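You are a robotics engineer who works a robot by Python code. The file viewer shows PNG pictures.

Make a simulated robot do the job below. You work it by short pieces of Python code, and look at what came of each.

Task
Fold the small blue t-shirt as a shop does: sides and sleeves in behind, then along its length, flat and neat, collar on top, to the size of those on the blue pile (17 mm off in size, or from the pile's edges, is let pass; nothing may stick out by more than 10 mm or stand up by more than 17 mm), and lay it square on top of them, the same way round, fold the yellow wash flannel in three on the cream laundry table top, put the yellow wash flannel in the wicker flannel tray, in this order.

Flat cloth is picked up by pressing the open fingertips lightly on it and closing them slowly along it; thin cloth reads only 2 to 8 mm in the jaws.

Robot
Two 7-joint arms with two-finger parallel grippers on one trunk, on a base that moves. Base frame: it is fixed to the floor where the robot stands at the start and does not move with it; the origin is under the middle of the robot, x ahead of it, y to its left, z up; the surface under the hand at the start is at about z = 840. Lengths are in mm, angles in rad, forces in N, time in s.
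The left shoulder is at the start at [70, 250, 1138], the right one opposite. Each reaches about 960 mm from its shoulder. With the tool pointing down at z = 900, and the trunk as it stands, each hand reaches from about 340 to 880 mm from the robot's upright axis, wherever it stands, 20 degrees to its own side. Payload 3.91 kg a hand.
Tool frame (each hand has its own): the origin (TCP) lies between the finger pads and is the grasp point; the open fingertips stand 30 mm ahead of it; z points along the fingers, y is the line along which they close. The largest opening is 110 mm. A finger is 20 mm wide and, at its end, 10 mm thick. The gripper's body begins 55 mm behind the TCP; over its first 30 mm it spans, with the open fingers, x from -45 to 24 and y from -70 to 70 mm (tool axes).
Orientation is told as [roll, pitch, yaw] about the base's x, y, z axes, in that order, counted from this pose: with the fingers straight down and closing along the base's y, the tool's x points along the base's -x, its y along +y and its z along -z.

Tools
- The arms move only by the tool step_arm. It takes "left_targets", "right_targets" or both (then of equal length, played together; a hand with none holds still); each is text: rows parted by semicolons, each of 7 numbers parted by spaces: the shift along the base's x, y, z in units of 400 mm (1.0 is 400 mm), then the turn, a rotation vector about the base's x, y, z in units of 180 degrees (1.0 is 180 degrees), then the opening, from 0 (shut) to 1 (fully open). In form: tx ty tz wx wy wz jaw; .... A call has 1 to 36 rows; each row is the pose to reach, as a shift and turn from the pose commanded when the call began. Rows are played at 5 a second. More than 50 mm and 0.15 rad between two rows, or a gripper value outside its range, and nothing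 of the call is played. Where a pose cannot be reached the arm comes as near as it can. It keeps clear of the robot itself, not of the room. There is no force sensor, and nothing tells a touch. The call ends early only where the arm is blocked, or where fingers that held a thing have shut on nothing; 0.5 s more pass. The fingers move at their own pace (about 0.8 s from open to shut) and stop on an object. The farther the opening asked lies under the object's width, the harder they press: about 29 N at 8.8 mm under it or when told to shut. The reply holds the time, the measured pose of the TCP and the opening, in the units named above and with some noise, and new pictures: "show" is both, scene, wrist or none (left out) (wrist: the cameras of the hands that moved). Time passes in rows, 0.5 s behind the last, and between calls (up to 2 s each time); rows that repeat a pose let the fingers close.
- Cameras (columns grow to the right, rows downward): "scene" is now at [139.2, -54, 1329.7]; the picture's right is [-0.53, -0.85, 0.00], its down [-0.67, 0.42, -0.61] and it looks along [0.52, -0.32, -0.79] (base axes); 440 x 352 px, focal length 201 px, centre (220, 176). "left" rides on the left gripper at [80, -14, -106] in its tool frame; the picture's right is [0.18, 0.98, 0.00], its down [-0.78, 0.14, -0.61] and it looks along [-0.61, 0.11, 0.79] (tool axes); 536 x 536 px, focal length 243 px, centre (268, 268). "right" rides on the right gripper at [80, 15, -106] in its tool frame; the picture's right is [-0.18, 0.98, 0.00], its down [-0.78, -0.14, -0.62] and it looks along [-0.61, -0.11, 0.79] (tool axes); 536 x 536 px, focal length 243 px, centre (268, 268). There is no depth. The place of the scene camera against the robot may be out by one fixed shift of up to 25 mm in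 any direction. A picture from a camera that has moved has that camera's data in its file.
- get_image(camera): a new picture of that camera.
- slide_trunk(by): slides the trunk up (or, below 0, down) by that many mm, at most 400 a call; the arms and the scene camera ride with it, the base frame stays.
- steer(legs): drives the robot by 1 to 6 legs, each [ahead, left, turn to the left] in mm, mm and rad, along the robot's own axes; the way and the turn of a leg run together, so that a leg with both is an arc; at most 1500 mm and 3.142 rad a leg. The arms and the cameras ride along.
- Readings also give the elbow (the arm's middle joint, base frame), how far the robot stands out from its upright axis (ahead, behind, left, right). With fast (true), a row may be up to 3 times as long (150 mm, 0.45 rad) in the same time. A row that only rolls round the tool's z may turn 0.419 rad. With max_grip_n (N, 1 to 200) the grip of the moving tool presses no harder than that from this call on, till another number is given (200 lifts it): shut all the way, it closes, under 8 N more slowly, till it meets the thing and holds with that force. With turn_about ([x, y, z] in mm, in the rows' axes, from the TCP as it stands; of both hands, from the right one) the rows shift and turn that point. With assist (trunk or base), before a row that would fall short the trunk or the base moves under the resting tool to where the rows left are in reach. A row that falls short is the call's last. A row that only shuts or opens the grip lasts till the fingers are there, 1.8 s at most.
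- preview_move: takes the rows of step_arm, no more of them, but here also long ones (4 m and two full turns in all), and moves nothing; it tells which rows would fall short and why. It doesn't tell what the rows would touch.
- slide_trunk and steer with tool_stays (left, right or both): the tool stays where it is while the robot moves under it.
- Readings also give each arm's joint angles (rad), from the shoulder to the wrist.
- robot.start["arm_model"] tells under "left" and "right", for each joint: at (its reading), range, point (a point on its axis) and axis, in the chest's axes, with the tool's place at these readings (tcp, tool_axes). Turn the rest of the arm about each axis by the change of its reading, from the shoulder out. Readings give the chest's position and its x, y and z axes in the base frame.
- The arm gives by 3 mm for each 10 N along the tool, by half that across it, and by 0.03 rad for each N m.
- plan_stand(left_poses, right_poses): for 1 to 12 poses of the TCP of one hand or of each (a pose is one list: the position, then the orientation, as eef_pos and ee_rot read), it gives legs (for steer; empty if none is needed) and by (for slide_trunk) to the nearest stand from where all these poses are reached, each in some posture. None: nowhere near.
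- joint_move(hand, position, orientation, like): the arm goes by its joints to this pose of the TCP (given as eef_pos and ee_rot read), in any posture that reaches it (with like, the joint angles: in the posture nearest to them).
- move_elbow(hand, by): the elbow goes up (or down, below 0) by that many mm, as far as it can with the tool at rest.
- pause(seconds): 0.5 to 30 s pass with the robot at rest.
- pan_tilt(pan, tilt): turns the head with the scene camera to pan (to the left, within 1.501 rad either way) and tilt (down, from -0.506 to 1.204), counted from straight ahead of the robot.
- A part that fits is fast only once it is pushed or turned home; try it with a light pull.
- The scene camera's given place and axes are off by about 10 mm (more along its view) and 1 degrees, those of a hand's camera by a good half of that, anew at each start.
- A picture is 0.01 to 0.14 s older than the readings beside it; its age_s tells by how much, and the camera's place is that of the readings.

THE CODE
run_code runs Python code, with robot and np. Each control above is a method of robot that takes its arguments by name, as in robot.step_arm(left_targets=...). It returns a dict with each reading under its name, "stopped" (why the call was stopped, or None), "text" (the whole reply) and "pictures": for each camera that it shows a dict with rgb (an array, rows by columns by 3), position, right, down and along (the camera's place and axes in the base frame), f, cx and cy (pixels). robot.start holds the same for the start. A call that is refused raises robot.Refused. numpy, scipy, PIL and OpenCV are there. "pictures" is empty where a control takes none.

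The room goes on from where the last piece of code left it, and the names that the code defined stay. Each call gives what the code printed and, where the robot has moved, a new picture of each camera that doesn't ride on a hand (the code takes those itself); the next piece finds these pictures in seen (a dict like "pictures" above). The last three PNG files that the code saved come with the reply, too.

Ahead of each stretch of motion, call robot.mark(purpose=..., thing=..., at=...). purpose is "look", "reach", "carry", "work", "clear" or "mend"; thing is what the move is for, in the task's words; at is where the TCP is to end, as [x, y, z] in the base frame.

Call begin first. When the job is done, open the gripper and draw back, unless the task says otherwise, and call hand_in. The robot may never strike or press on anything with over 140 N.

Request:
begin()

```text
The code runs in /workdir/runs/start0.
t: 0.0
left_eef_pos: [489.4, 83.0, 1073.5]
left_ee_rot: [0.002, 0.005, -0.003]
left_finger_gap: 110.0
left_joint angles: [1.503, 0.487, -1.138, 1.951, -1.471, 1.965, -1.674]
left_elbow: [431.9, 420.9, 1122.0]
right_eef_pos: [441.5, -324.4, 1135.2]
right_ee_rot: [0.003, -0.002, -0.009]
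right_finger_gap: 110.0
right_joint angles: [1.649, 1.124, -1.094, 2.1, -1.246, 2.012, -2.075]
right_elbow: [256.8, -602.9, 1162.0]
trunk travel left (down, up): [-573.0, 367.0]
robot x, y, heading: [1.8, 0.3, -0.0]
stands out: [540.0, 290.0, 500.0, 680.0]
chest position: [4.2, -0.9, 1137.6]
chest axes: [[1.0, 0.0, -0.0036], [0.0, 1.0, 0.0009], [0.0036, -0.0009, 1.0]]
head pan, tilt: [-0.559, 0.911]
at 0 s; pictures: scene
```

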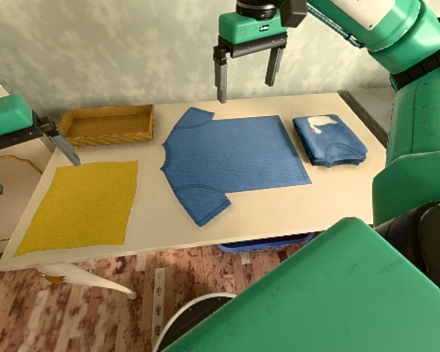

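```python
from PIL import Image
import cv2, json
print(robot.start.keys())
print(robot.start['text'])
pics={}
for c in ['scene','left','right']:
    r=robot.get_image(camera=c)
    p=r['pictures'][c]
    pics[c]=p
    print(c,{k:v for k,v in p.items() if k!='rgb'})
    im=Image.fromarray(p['rgb'])
    s=3 if c=='scene' else 2
    im.resize((im.width*s,im.height*s),Image.BICUBIC).save(f'{c}.png')
print(robot.start['arm_model'])
```

```text
dict_keys(['stopped', 'text', 't', 'left_eef_pos', 'left_ee_rot', 'left_finger_gap', 'left_joint angles', 'left_elbow', 'right_eef_pos', 'right_ee_rot', 'right_finger_gap', 'right_joint angles', 'right_elbow', 'trunk travel left (down, up)', 'robot x, y, heading', 'stands out', 'chest position', 'chest axes', 'head pan, tilt', 'pictures', 'arm_model'])
t: 0.0
left_eef_pos: [489.4, 83.0, 1073.5]
left_ee_rot: [0.002, 0.005, -0.003]
left_finger_gap: 110.0
left_joint angles: [1.503, 0.487, -1.138, 1.951, -1.471, 1.965, -1.674]
left_elbow: [431.9, 420.9, 1122.0]
right_eef_pos: [441.5, -324.4, 1135.2]
right_ee_rot: [0.003, -0.002, -0.009]
right_finger_gap: 110.0
right_joint angles: [1.649, 1.124, -1.094, 2.1, -1.246, 2.012, -2.075]
right_elbow: [256.8, -602.9, 1162.0]
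trunk travel left (down, up): [-573.0, 367.0]
robot x, y, heading: [1.8, 0.3, -0.0]
stands out: [540.0, 290.0, 500.0, 680.0]
chest position: [4.2, -0.9, 1137.6]
chest axes: [[1.0, 0.0, -0.0036], [0.0, 1.0, 0.0009], [0.0036, -0.0009, 1.0]]
head pan, tilt: [-0.559, 0.911]
scene {'position': array([ 139.2,  -54. , 1329.7]), 'right': array([-0.5299, -0.8481,  0.0011]), 'down': array([-0.6721,  0.4191, -0.6105]), 'along': array([ 0.5173, -0.3242, -0.792 ]), 'f': 200.9, 'cx': 220.0, 'cy': 176.0, 'age_s': 0.046}
left {'position': array([ 409. ,   68.6, 1179.9]), 'right': array([-0.1746,  0.9846,  0.0043]), 'down': array([0.7796, 0.1356, 0.6114]), 'along': array([ 0.6015,  0.1101, -0.7913]), 'f': 243.0, 'cx': 268.0, 'cy': 268.0, 'age_s': 0.027}
right {'position': array([ 361.7, -309.8, 1240. ]), 'right': array([0.187 , 0.9823, 0.0058]), 'down': array([ 0.7728, -0.1508,  0.6164]), 'along': array([ 0.6065, -0.1108, -0.7874]), 'f': 243.0, 'cx': 268.0, 'cy': 268.0, 'age_s': 0.028}
{'left': {'at': [1.50308, 0.48677, -1.1383, 1.95041, -1.47219, 1.96507, -1.67464], 'range': [[-1.15192, 2.96706], [-0.40143, 2.56563], [-2.56563, 2.56563], [0.03491, 2.51327], [-2.86234, 2.86234], [-2.00713, 2.00713], [-3.00197, 3.00197]], 'point': [[65.9, 175.5, 0.4], [65.9, 251.1, 0.3], [171.7, 307.2, -6.5], [427.7, 422.1, -14.7], [458.3, 316.1, 32.8], [481.4, 85.1, 129.7], [481.4, 85.0, 74.7]], 'axis': [[0.0, -1.0, 0.0009], [0.0641, 0.0009, 0.9979], [-0.882, -0.4678, 0.0571], [0.1375, -0.3713, -0.9183], [-0.0917, 0.9183, -0.3851], [0.995, 0.1, 0.0013], [-0.0014, 0.0009, 1.0]], 'slides': [False, False, False, False, False, False, False], 'tcp': [481.6, 84.9, -60.3], 'tool_axes': [[-1.0, 0.0037, -0.0014], [0.0037, 1.0, -0.0009], [0.0014, -0.0009, -1.0]]}, 'right': {'at': [1.64846, 1.12434, -1.09432, 2.09946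, -1.24704, 2.01219, -2.07589], 'range': [[-1.15192, 2.96706], [-0.40143, 2.56563], [-2.56563, 2.56563], [0.03491, 2.51327], [-2.86234, 2.86234], [-2.00713, 2.00713], [-3.00197, 3.00197]], 'point': [[65.9, -173.3, 0.7], [65.9, -248.9, 0.8], [117.5, -357.2, 5.1], [253.3, -602.0, 25.6], [320.5, -520.6, 82.7], [431.4, -322.7, 191.5], [431.9, -322.6, 136.5]], 'axis': [[0.0, -1.0, 0.0009], [0.0812, -0.0009, -0.9967], [0.4304, -0.9019, 0.0359], [-0.4845, -0.1973, 0.8522], [0.4405, 0.7866, 0.4326], [-0.8706, 0.4919, -0.0078], [0.0097, 0.0014, -1.0]], 'slides': [False, False, False, False, False, False, False], 'tcp': [433.2, -322.4, 1.6], 'tool_axes': [[-0.9999, 0.009, -0.0097], [0.009, 1.0, 0.0015], [0.0097, 0.0014, -1.0]]}}
at 0 s; pictures: scene.png, left.png, right.png
```

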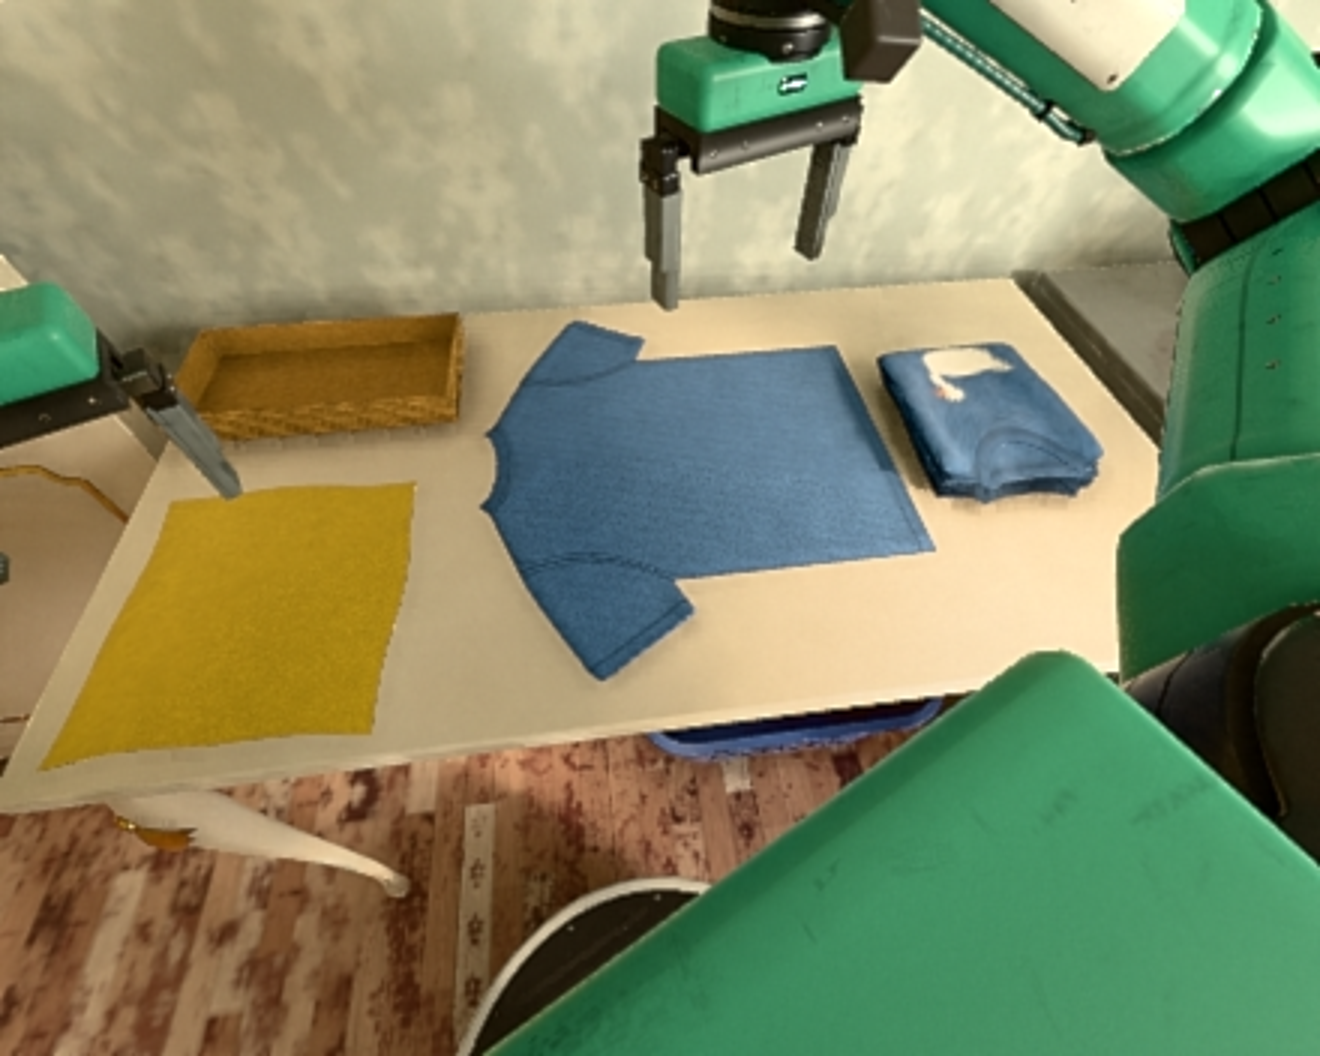

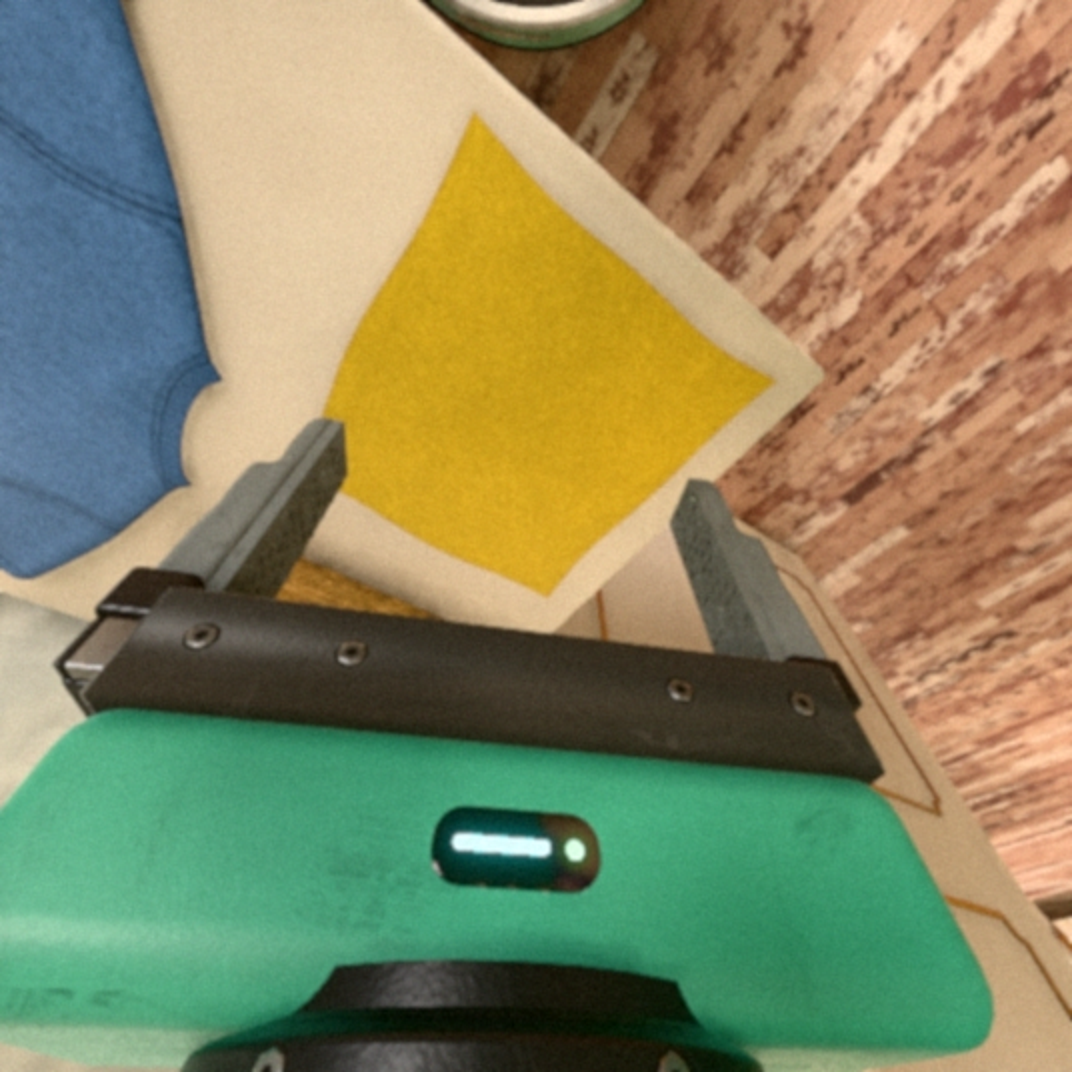

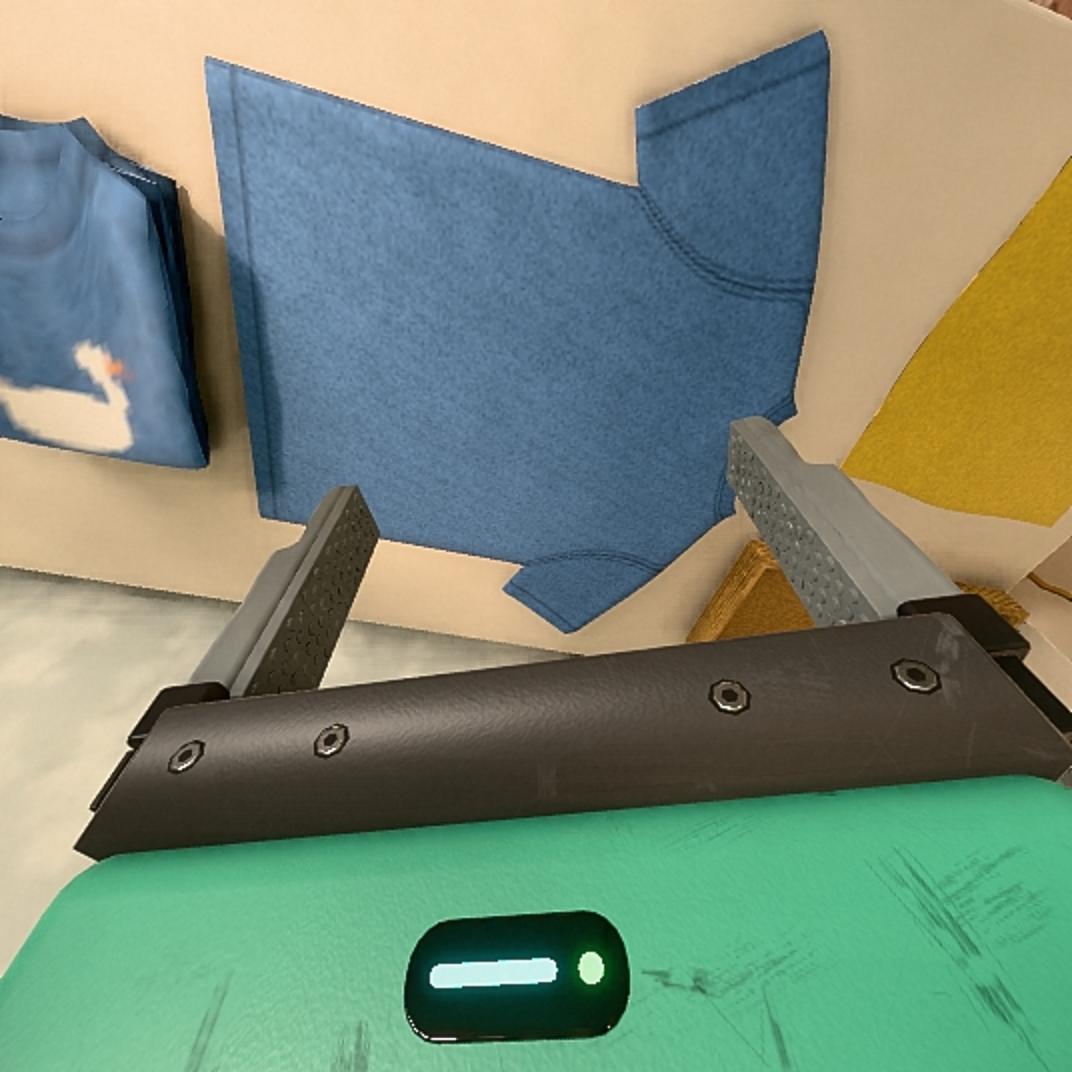

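```python
def ray(p,u,v):
    d=p['along']+p['right']*(u-p['cx'])/p['f']+p['down']*(v-p['cy'])/p['f']
    return np.array(p['position'],float),d/np.linalg.norm(d)
def hit(p,u,v,z):
    o,d=ray(p,u,v); return o+d*(z-o[2])/d[2]
def proj(p,X):
    X=np.asarray(X,float)-p['position']
    w=X@p['along']
    return np.stack([p['cx']+p['f']*(X@p['right'])/w,p['cy']+p['f']*(X@p['down'])/w],-1)
def tri(*obs):
    A=np.zeros((3,3));b=np.zeros(3);rs=[]
    for p,u,v in obs:
        o,d=ray(p,u,v);M=np.eye(3)-np.outer(d,d);A+=M;b+=M@o;rs.append((o,M))
    X=np.linalg.solve(A,b)
    return X,[round(float(np.linalg.norm(M@(X-o))),1) for o,M in rs]
S,L,R=pics['scene'],pics['left'],pics['right']
pts={'hem near':[(S,935/3,549/3),(R,205/2,57/2)],
'hem far':[(S,835/3,346/3),(R,260/2,516/2)],
'near sleeve top':[(S,603/3,680/3),(R,824/2,30/2)],
'near sleeve low':[(S,694/3,610/3),(R,636/2,107/2)],
'near pit':[(S,676/3,579/3),(R,638/2,187/2)],
'far sleeve top':[(S,577/3,320/3),(R,569/2,633/2),(L,24/2,578/2)],
'far sleeve low':[(S,644/3,339/3),(R,503/2,589/2)],
'neck near':[(S,481/3,508/3),(R,797/2,413/2),(L,221/2,378/2)],
'neck far':[(S,485/3,434/3),(R,735/2,514/2),(L,190/2,485/2)],
'fl near r':[(S,372/3,734/3),(L,476/2,113/2)],
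'fl near l':[(S,41/3,768/3),(L,775/2,380/2)],
'fl far l':[(S,171/3,502/3),(L,548/2,597/2),(R,1052/2,526/2)],
'fl far r':[(S,416/3,483/3),(R,841/2,468/2)],
'pile far l':[(S,878/3,357/3),(R,207/2,466/2)],
}
for k,o in pts.items():
    X,e=tri(*o); print(k,X.round(1),e,[hit(*q,840)[:2].round(0) for q in o])
```

```text
hem near [ 286.9 -481.7  841.6] [8.7, 8.7] [array([ 291., -474.]), array([ 281., -490.])]
hem far [ 602.2 -636.3  829. ] [8.1, 8.1] [array([ 596., -616.]), array([ 591., -635.])]
near sleeve top [ 341.1 -129.   838.6] [5.4, 5.4] [array([ 345., -126.]), array([ 337., -134.])]
near sleeve low [ 356.2 -236.4  836.8] [7.8, 7.8] [array([ 361., -230.]), array([ 351., -242.])]
near pit [ 395.7 -239.2  836.2] [5.5, 5.5] [array([ 398., -235.]), array([ 391., -244.])]
far sleeve top [ 807.6 -348.3  849.3] [8.9, 7.6, 12.6] [array([ 832., -350.]), array([ 828., -354.]), array([ 799., -350.])]
far sleeve low [ 761.5 -421.1  821.1] [4.6, 4.6] [array([ 744., -407.]), array([ 738., -417.])]
neck near [ 568.2 -116.7  851.7] [9.6, 7.0, 7.7] [array([ 581., -109.]), array([ 579., -116.]), array([ 567., -127.])]
neck far [ 666.2 -161.7  851.1] [10.5, 7.5, 9.5] [array([ 684., -155.]), array([ 681., -163.]), array([ 664., -171.])]
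fl near r [392.7  43.9 866.9] [6.7, 6.7] [array([404.,  56.]), array([395.,  35.])]
fl near l [491.9 253.1 868.1] [9.2, 9.2] [array([514., 283.]), array([501., 259.])]
fl far l [740.  147.7 852.4] [12.4, 12.2, 6.3] [array([763., 167.]), array([740., 141.]), array([759., 161.])]
fl far r [650.8 -63.2 836.8] [3.3, 3.3] [array([652., -62.]), array([645., -68.])]
pile far l [ 519.4 -617.9  871.6] [7.4, 7.4] [array([ 548., -648.]), array([ 529., -653.])]
at 0 s; pictures: none, as the robot has not moved
```

```python
TH=np.radians(-26.0)
def T2B(a,b,th=None):
    th=TH if th is None else th
    a=np.asarray(a,float);b=np.asarray(b,float)
    return np.stack([a*np.cos(th)-b*np.sin(th),a*np.sin(th)+b*np.cos(th)],-1)
def B2T(X,th=None):
    th=TH if th is None else th
    X=np.asarray(X,float)
    return np.stack([X[...,0]*np.cos(th)+X[...,1]*np.sin(th),-X[...,0]*np.sin(th)+X[...,1]*np.cos(th)],-1)
def topdown(p,z=840,a=(250,1000),b=(-620,560),s=1.2,grid=50,name=None,marks=()):
    W=int((b[1]-b[0])*s);H=int((a[1]-a[0])*s)
    bb,aa=np.meshgrid(b[1]-np.arange(W)/s,a[1]-np.arange(H)/s)
    XY=T2B(aa,bb);X=np.concatenate([XY,np.full((H,W,1),z)],-1)
    uv=proj(p,X).astype(np.float32)-0.5
    bad=((X-p['position'])@p['along'])<=1
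    im=cv2.remap(p['rgb'],uv[...,0],uv[...,1],cv2.INTER_CUBIC)
    im[bad]=0
    im=np.ascontiguousarray(im)
    if grid:
        ov=im.copy()
        for A in range(int(np.ceil(a[0]/grid))*grid,int(a[1])+1,grid):
            y=int(round((a[1]-A)*s));cv2.line(ov,(0,y),(W,y),(255,255,255),1)
        for Bv in range(int(np.ceil(b[0]/grid))*grid,int(b[1])+1,grid):
            x=int(round((b[1]-Bv)*s));cv2.line(ov,(x,0),(x,H),(255,255,255),1)
        im=cv2.addWeighted(ov,0.3,im,0.7,0)
        for A in range(int(np.ceil(a[0]/grid))*grid,int(a[1])+1,grid):
            y=int(round((a[1]-A)*s));cv2.putText(im,str(A),(2,y-2),cv2.FONT_HERSHEY_SIMPLEX,0.4,(255,0,0),1)
        for Bv in range(int(np.ceil(b[0]/grid))*grid,int(b[1])+1,grid):
            x=int(round((b[1]-Bv)*s));cv2.putText(im,str(Bv),(x+2,12),cv2.FONT_HERSHEY_SIMPLEX,0.4,(255,0,0),1)
    for m in marks:
        cv2.drawMarker(im,(int(round((b[1]-m[1])*s)),int(round((a[1]-m[0])*s))),(255,0,0),cv2.MARKER_CROSS,12,1)
    if name: Image.fromarray(im).save(name)
    return im
for c in pics: topdown(pics[c],name=f'top_{c}.png')
```

```text
at 0 s; pictures: top_scene.png, top_left.png, top_right.png
```

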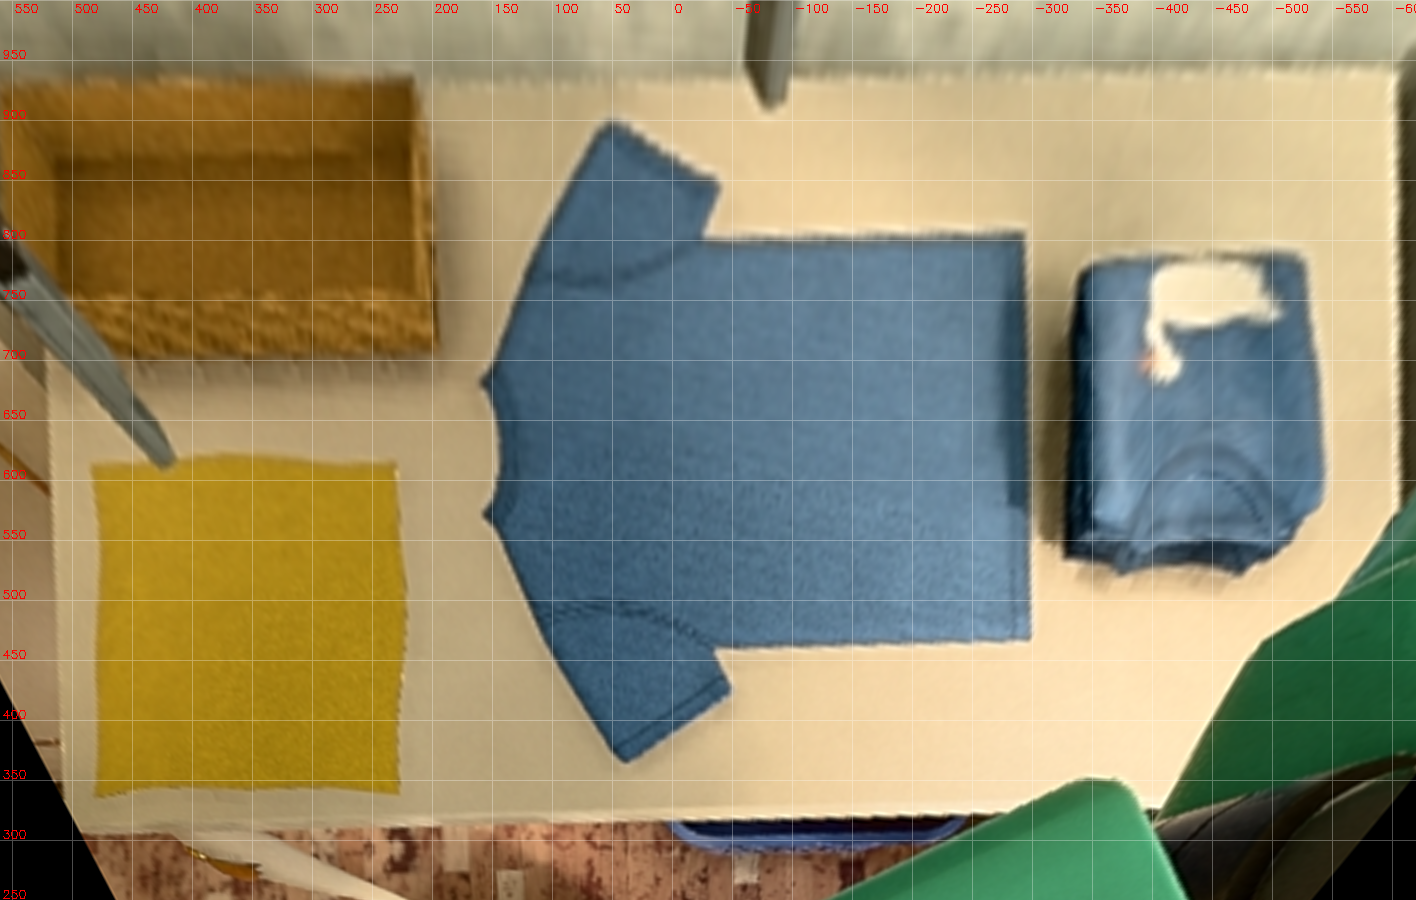

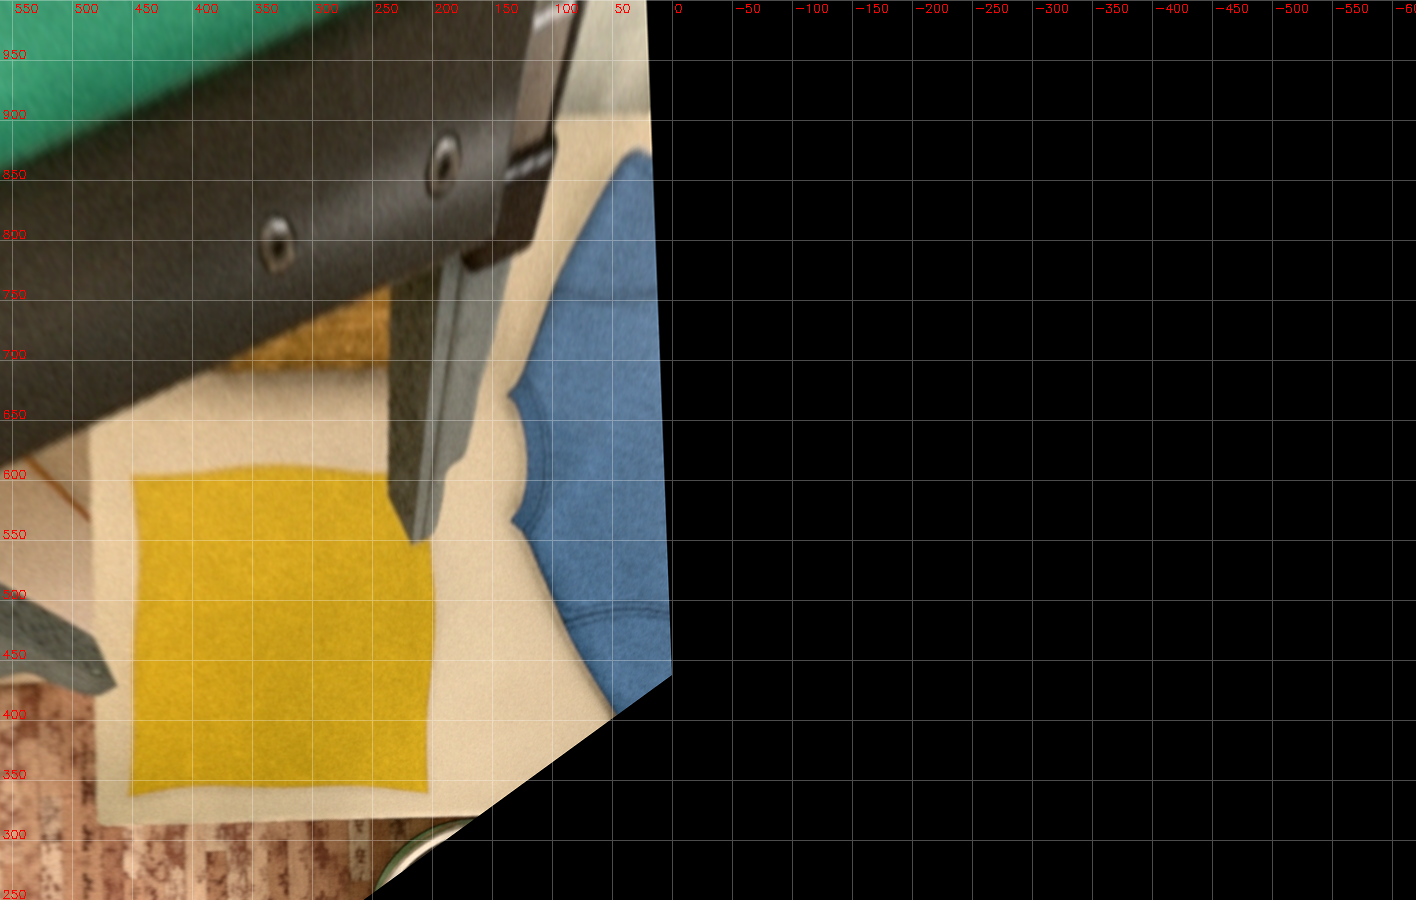

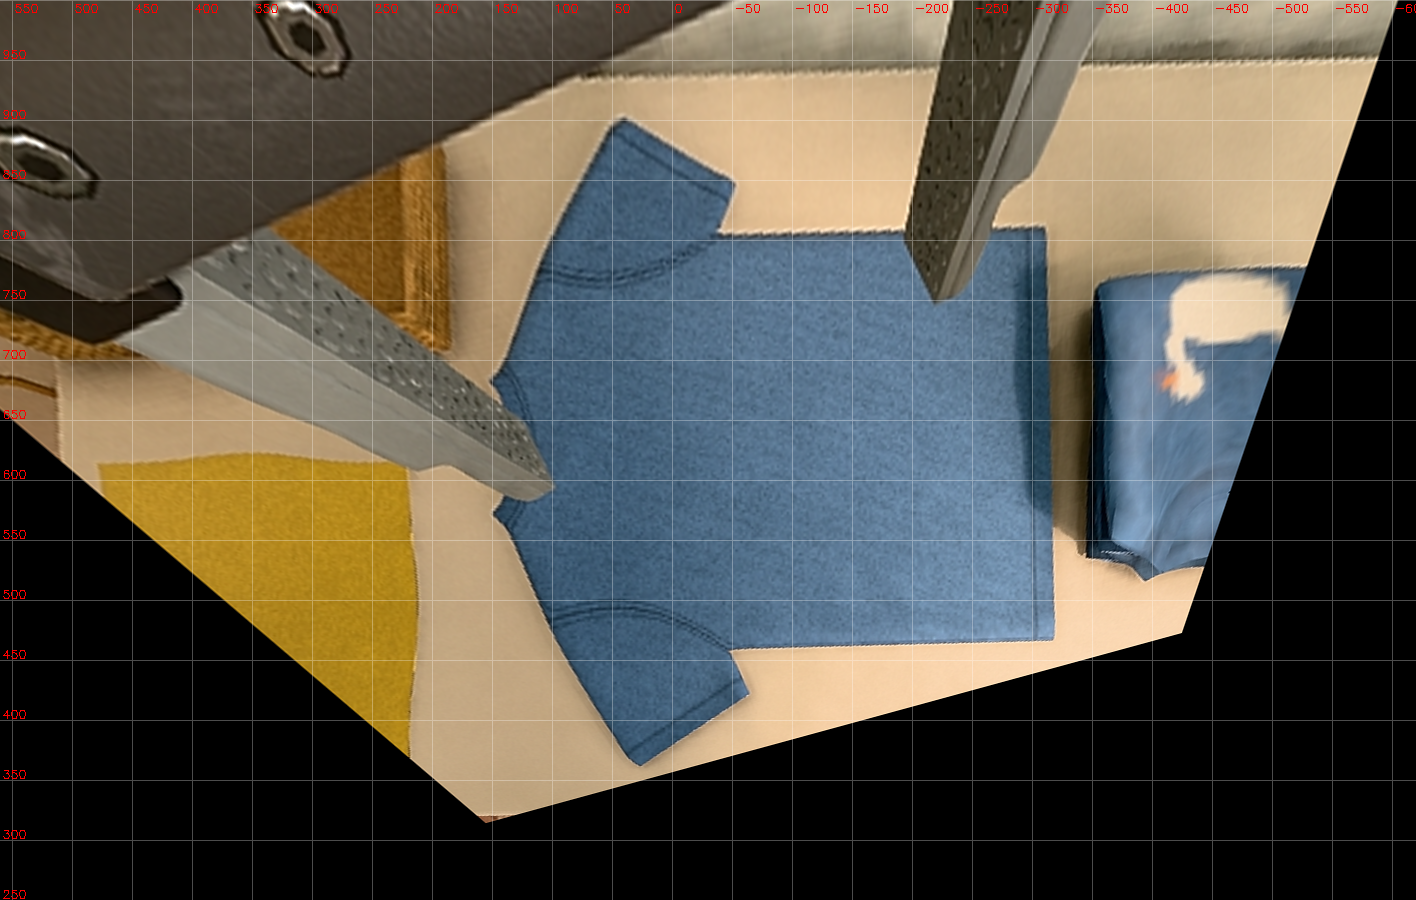

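```python
def crop(p,x0,y0,x1,y1,s,name,marks=(),grid=10):
    rgb=p['rgb'] if isinstance(p,dict) else p
    im=np.array(Image.fromarray(rgb).crop((x0,y0,x1,y1)).resize(((x1-x0)*s,(y1-y0)*s),Image.BICUBIC))
    if grid:
        for x in range((x0//grid+1)*grid,x1,grid):
            cv2.line(im,((x-x0)*s,0),((x-x0)*s,6),(255,0,0),1);cv2.putText(im,str(x),((x-x0)*s-10,18),0,0.35,(255,0,0),1)
        for y in range((y0//grid+1)*grid,y1,grid):
            cv2.line(im,(0,(y-y0)*s),(6,(y-y0)*s),(255,0,0),1);cv2.putText(im,str(y),(8,(y-y0)*s+4),0,0.35,(255,0,0),1)
    for m in marks:
        cv2.drawMarker(im,(int(round((m[0]-x0)*s)),int(round((m[1]-y0)*s))),(255,0,0),cv2.MARKER_CROSS,9,1)
    if name: Image.fromarray(im).save(name)
    return im
def avg(c,n=6):
    ps=[robot.get_image(camera=c)['pictures'][c] for i in range(n)]
    p=dict(ps[0]);p['rgb']=np.mean([q['rgb'].astype(float) for q in ps],0).round().astype(np.uint8)
    for k in ['position','right','down','along']: p[k]=np.mean([q[k] for q in ps],0)
    return p
S,L,R=avg('scene'),avg('left'),avg('right')
print(S['position'],L['position'],R['position'])
crop(S,270,100,390,190,10,'c1.png')
crop(R,0,20,150,280,5,'c2.png')
crop(S,30,90,180,180,8,'c3.png')
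```

```text
[ 139.2  -54.  1329.7] [ 409.    68.6 1179.9] [ 361.7 -309.8 1240. ]
at 0 s; pictures: c1.png, c2.png, c3.png
```

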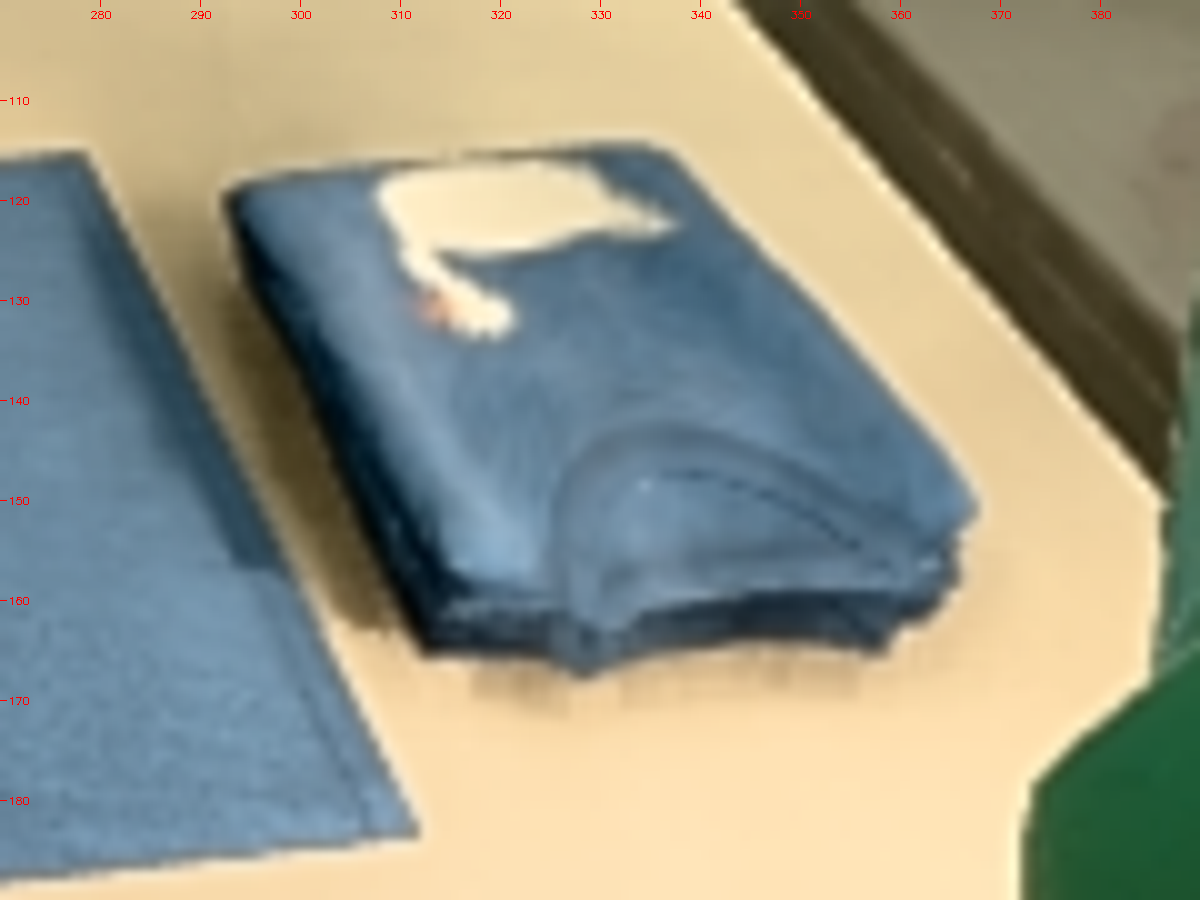

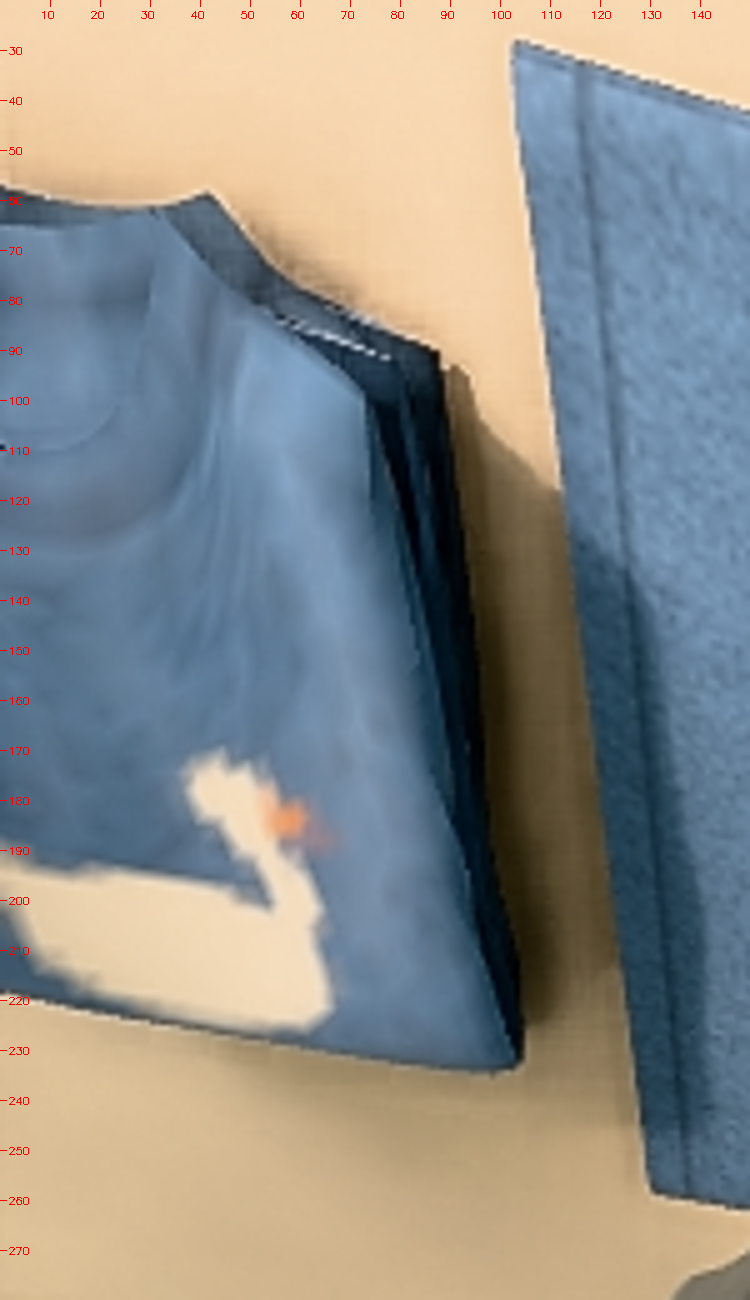

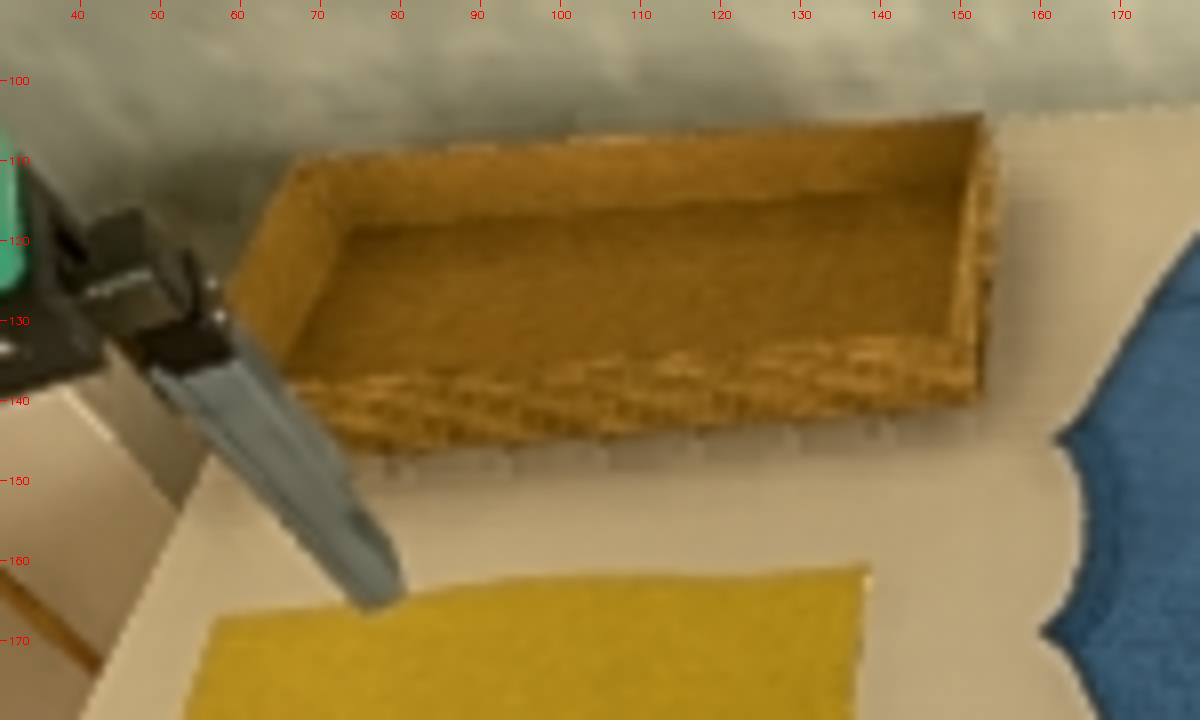

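```python
from scipy.spatial.transform import Rotation as Rot
R0=np.diag([-1.,1,-1])
def rpy2R(r): return Rot.from_euler('xyz',r).as_matrix()@R0
def R2rpy(M): return Rot.from_matrix(M@R0.T).as_euler('xyz')
st=robot.get_image(camera='scene')
print(st.keys())
st0=robot.start
def toolpose(st,h): return np.array(st[h+'_eef_pos'],float),rpy2R(st[h+'_ee_rot'])
def tipcorners(st,h):
    P,M=toolpose(st,h);g=st[h+'_finger_gap']/2
    c=[[x,s*y,30] for s in(-1,1) for y in (g,g+10) for x in(-10,10)]
    return P+np.array(c)@M.T
for h,p in (('left',L),('right',R)):
    P,M=toolpose(st0,h)
    print(h,M.T@(p['position']-P),M.T@p['right'],M.T@p['down'],M.T@p['along'])
    uv=proj(p,tipcorners(st0,h));print(uv.round(1))
    crop(p,130,190,420,290,5,f'f_{h}.png',marks=uv)
uv=np.vstack([proj(S,tipcorners(st0,h)) for h in('left','right')]);print(uv.round(1))
a=crop(S,200,60,290,120,8,None,marks=uv);b=crop(S,40,130,100,190,8,None,marks=uv)
Image.fromarray(np.hstack([b,a])).save('f_s.png')
```

```text
dict_keys(['stopped', 'text', 'taken', 'pictures'])
left [  80.8874316   -14.42911192 -106.02595974] [ 0.17757229  0.98407663 -0.00144404] [-0.77612297  0.13916849 -0.61501118] [-0.60511596  0.11032721  0.78850652]
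[[181.4 239.1]
 [180.1 210.8]
 [165.5 236.7]
 [162.9 208. ]
 [342.3 263.1]
 [353.5 238.8]
 [355.9 265.1]
 [368.  241.1]]
right [  79.71840663   14.1960344  -104.91753072] [-0.17816309  0.9839551  -0.00249184] [-0.77535713 -0.14199359 -0.61527927] [-0.60589661 -0.10770245  0.78829381]
[[192.2 262.8]
 [180.8 238.2]
 [178.6 264.8]
 [166.2 240.6]
 [354.7 238.1]
 [356.  209.4]
 [370.7 235.7]
 [373.4 206.6]]
[[ 84.5 159. ]
 [ 86.4 165.7]
 [ 90.  157. ]
 [ 92.  163.6]
 [ 17.2 183.5]
 [ 17.2 191.6]
 [ 10.4 186. ]
 [ 10.2 194.3]
 [269.9  81.7]
 [275.9  85.7]
 [273.4  80.5]
 [279.4  84.5]
 [228.2  95.7]
 [233.6 100.4]
 [224.   97.1]
 [229.4 101.9]]
at 0 s; pictures: f_left.png, f_right.png, f_s.png
```

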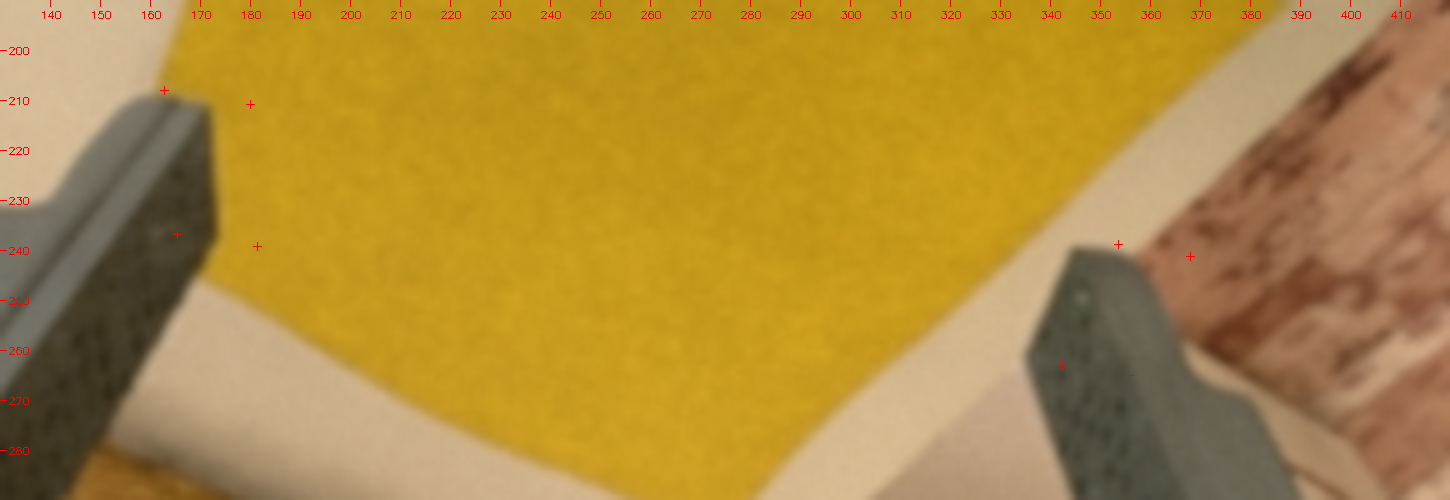

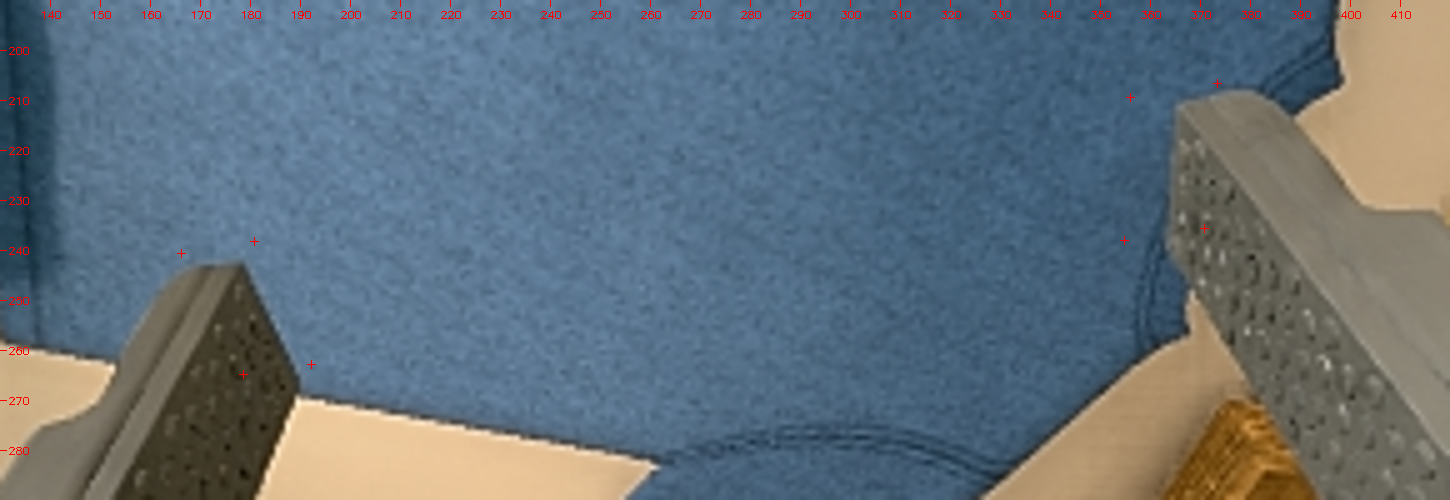

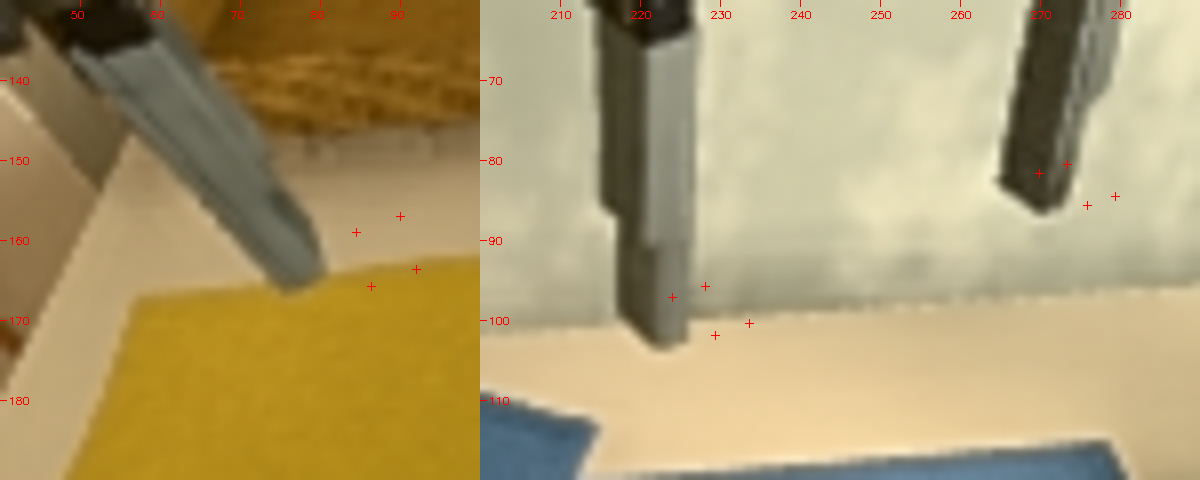

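```python
def montage(items,name,r=10,s=9,cols=7):
    tiles=[]
    for lab,p,u,v in items:
        x0=int(round(u))-r;y0=int(round(v))-r
        t=crop(p,x0,y0,x0+2*r,y0+2*r,s,None,marks=[(u,v)],grid=0)
        cv2.putText(t,lab,(2,12),0,0.4,(255,255,255),2);cv2.putText(t,lab,(2,12),0,0.4,(0,0,0),1)
        t[-1]=255;t[:,-1]=255
        tiles.append(t)
    while len(tiles)%cols: tiles.append(np.zeros_like(tiles[0]))
    Image.fromarray(np.vstack([np.hstack(tiles[i:i+cols]) for i in range(0,len(tiles),cols)])).save(name)
IM={'S0':S,'L0':L,'R0':R}
OBS={'hemN':{'S0':(312.1,183.4),'R0':(102.4,27.7)},
'hemF':{'S0':(278.6,115.0),'R0':(129.6,258.6)},
'slNt':{'S0':(201,227),'R0':(412.5,14.7)},
'slNl':{'S0':(231.5,203.5),'R0':(317.8,53.3)},
'pitN':{'S0':(225.3,193),'R0':(319,93.5)},
'slFt':{'S0':(192.3,106.6),'R0':(284.5,316.8),'L0':(12,289)},
'slFl':{'S0':(214.8,113),'R0':(251.3,294.5)},
'pitF':{'S0':(212.3,120.3),'R0':(262,283)},
'neckN':{'S0':(160,169),'R0':(398.8,206.8),'L0':(110.7,189.2)},
'neckF':{'S0':(161.7,144.8),'R0':(367.8,257),'L0':(95.3,242.5)},
'flNR':{'S0':(124,244.7),'L0':(238,56.3)},
'flNL':{'S0':(13.5,256.3),'L0':(387.7,190)},
'flFL':{'S0':(57,167.2),'L0':(274,298.7),'R0':(526,263)},
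'flFR':{'S0':(138.5,160.8),'R0':(420.3,234)},
'beak':{'S0':(313.3,130.7),'R0':(57.5,184)},
'pNeckL':{'S0':(328.5,167.7),'R0':(42.2,58)},
'pNL':{'S0':(312.2,165.8),'R0':(88,90.5)},
}
montage([(k+' '+i,IM[i],*uv) for k,o in OBS.items() for i,uv in o.items()],'m.png',cols=8)
```

```text
at 0 s; pictures: m.png
```

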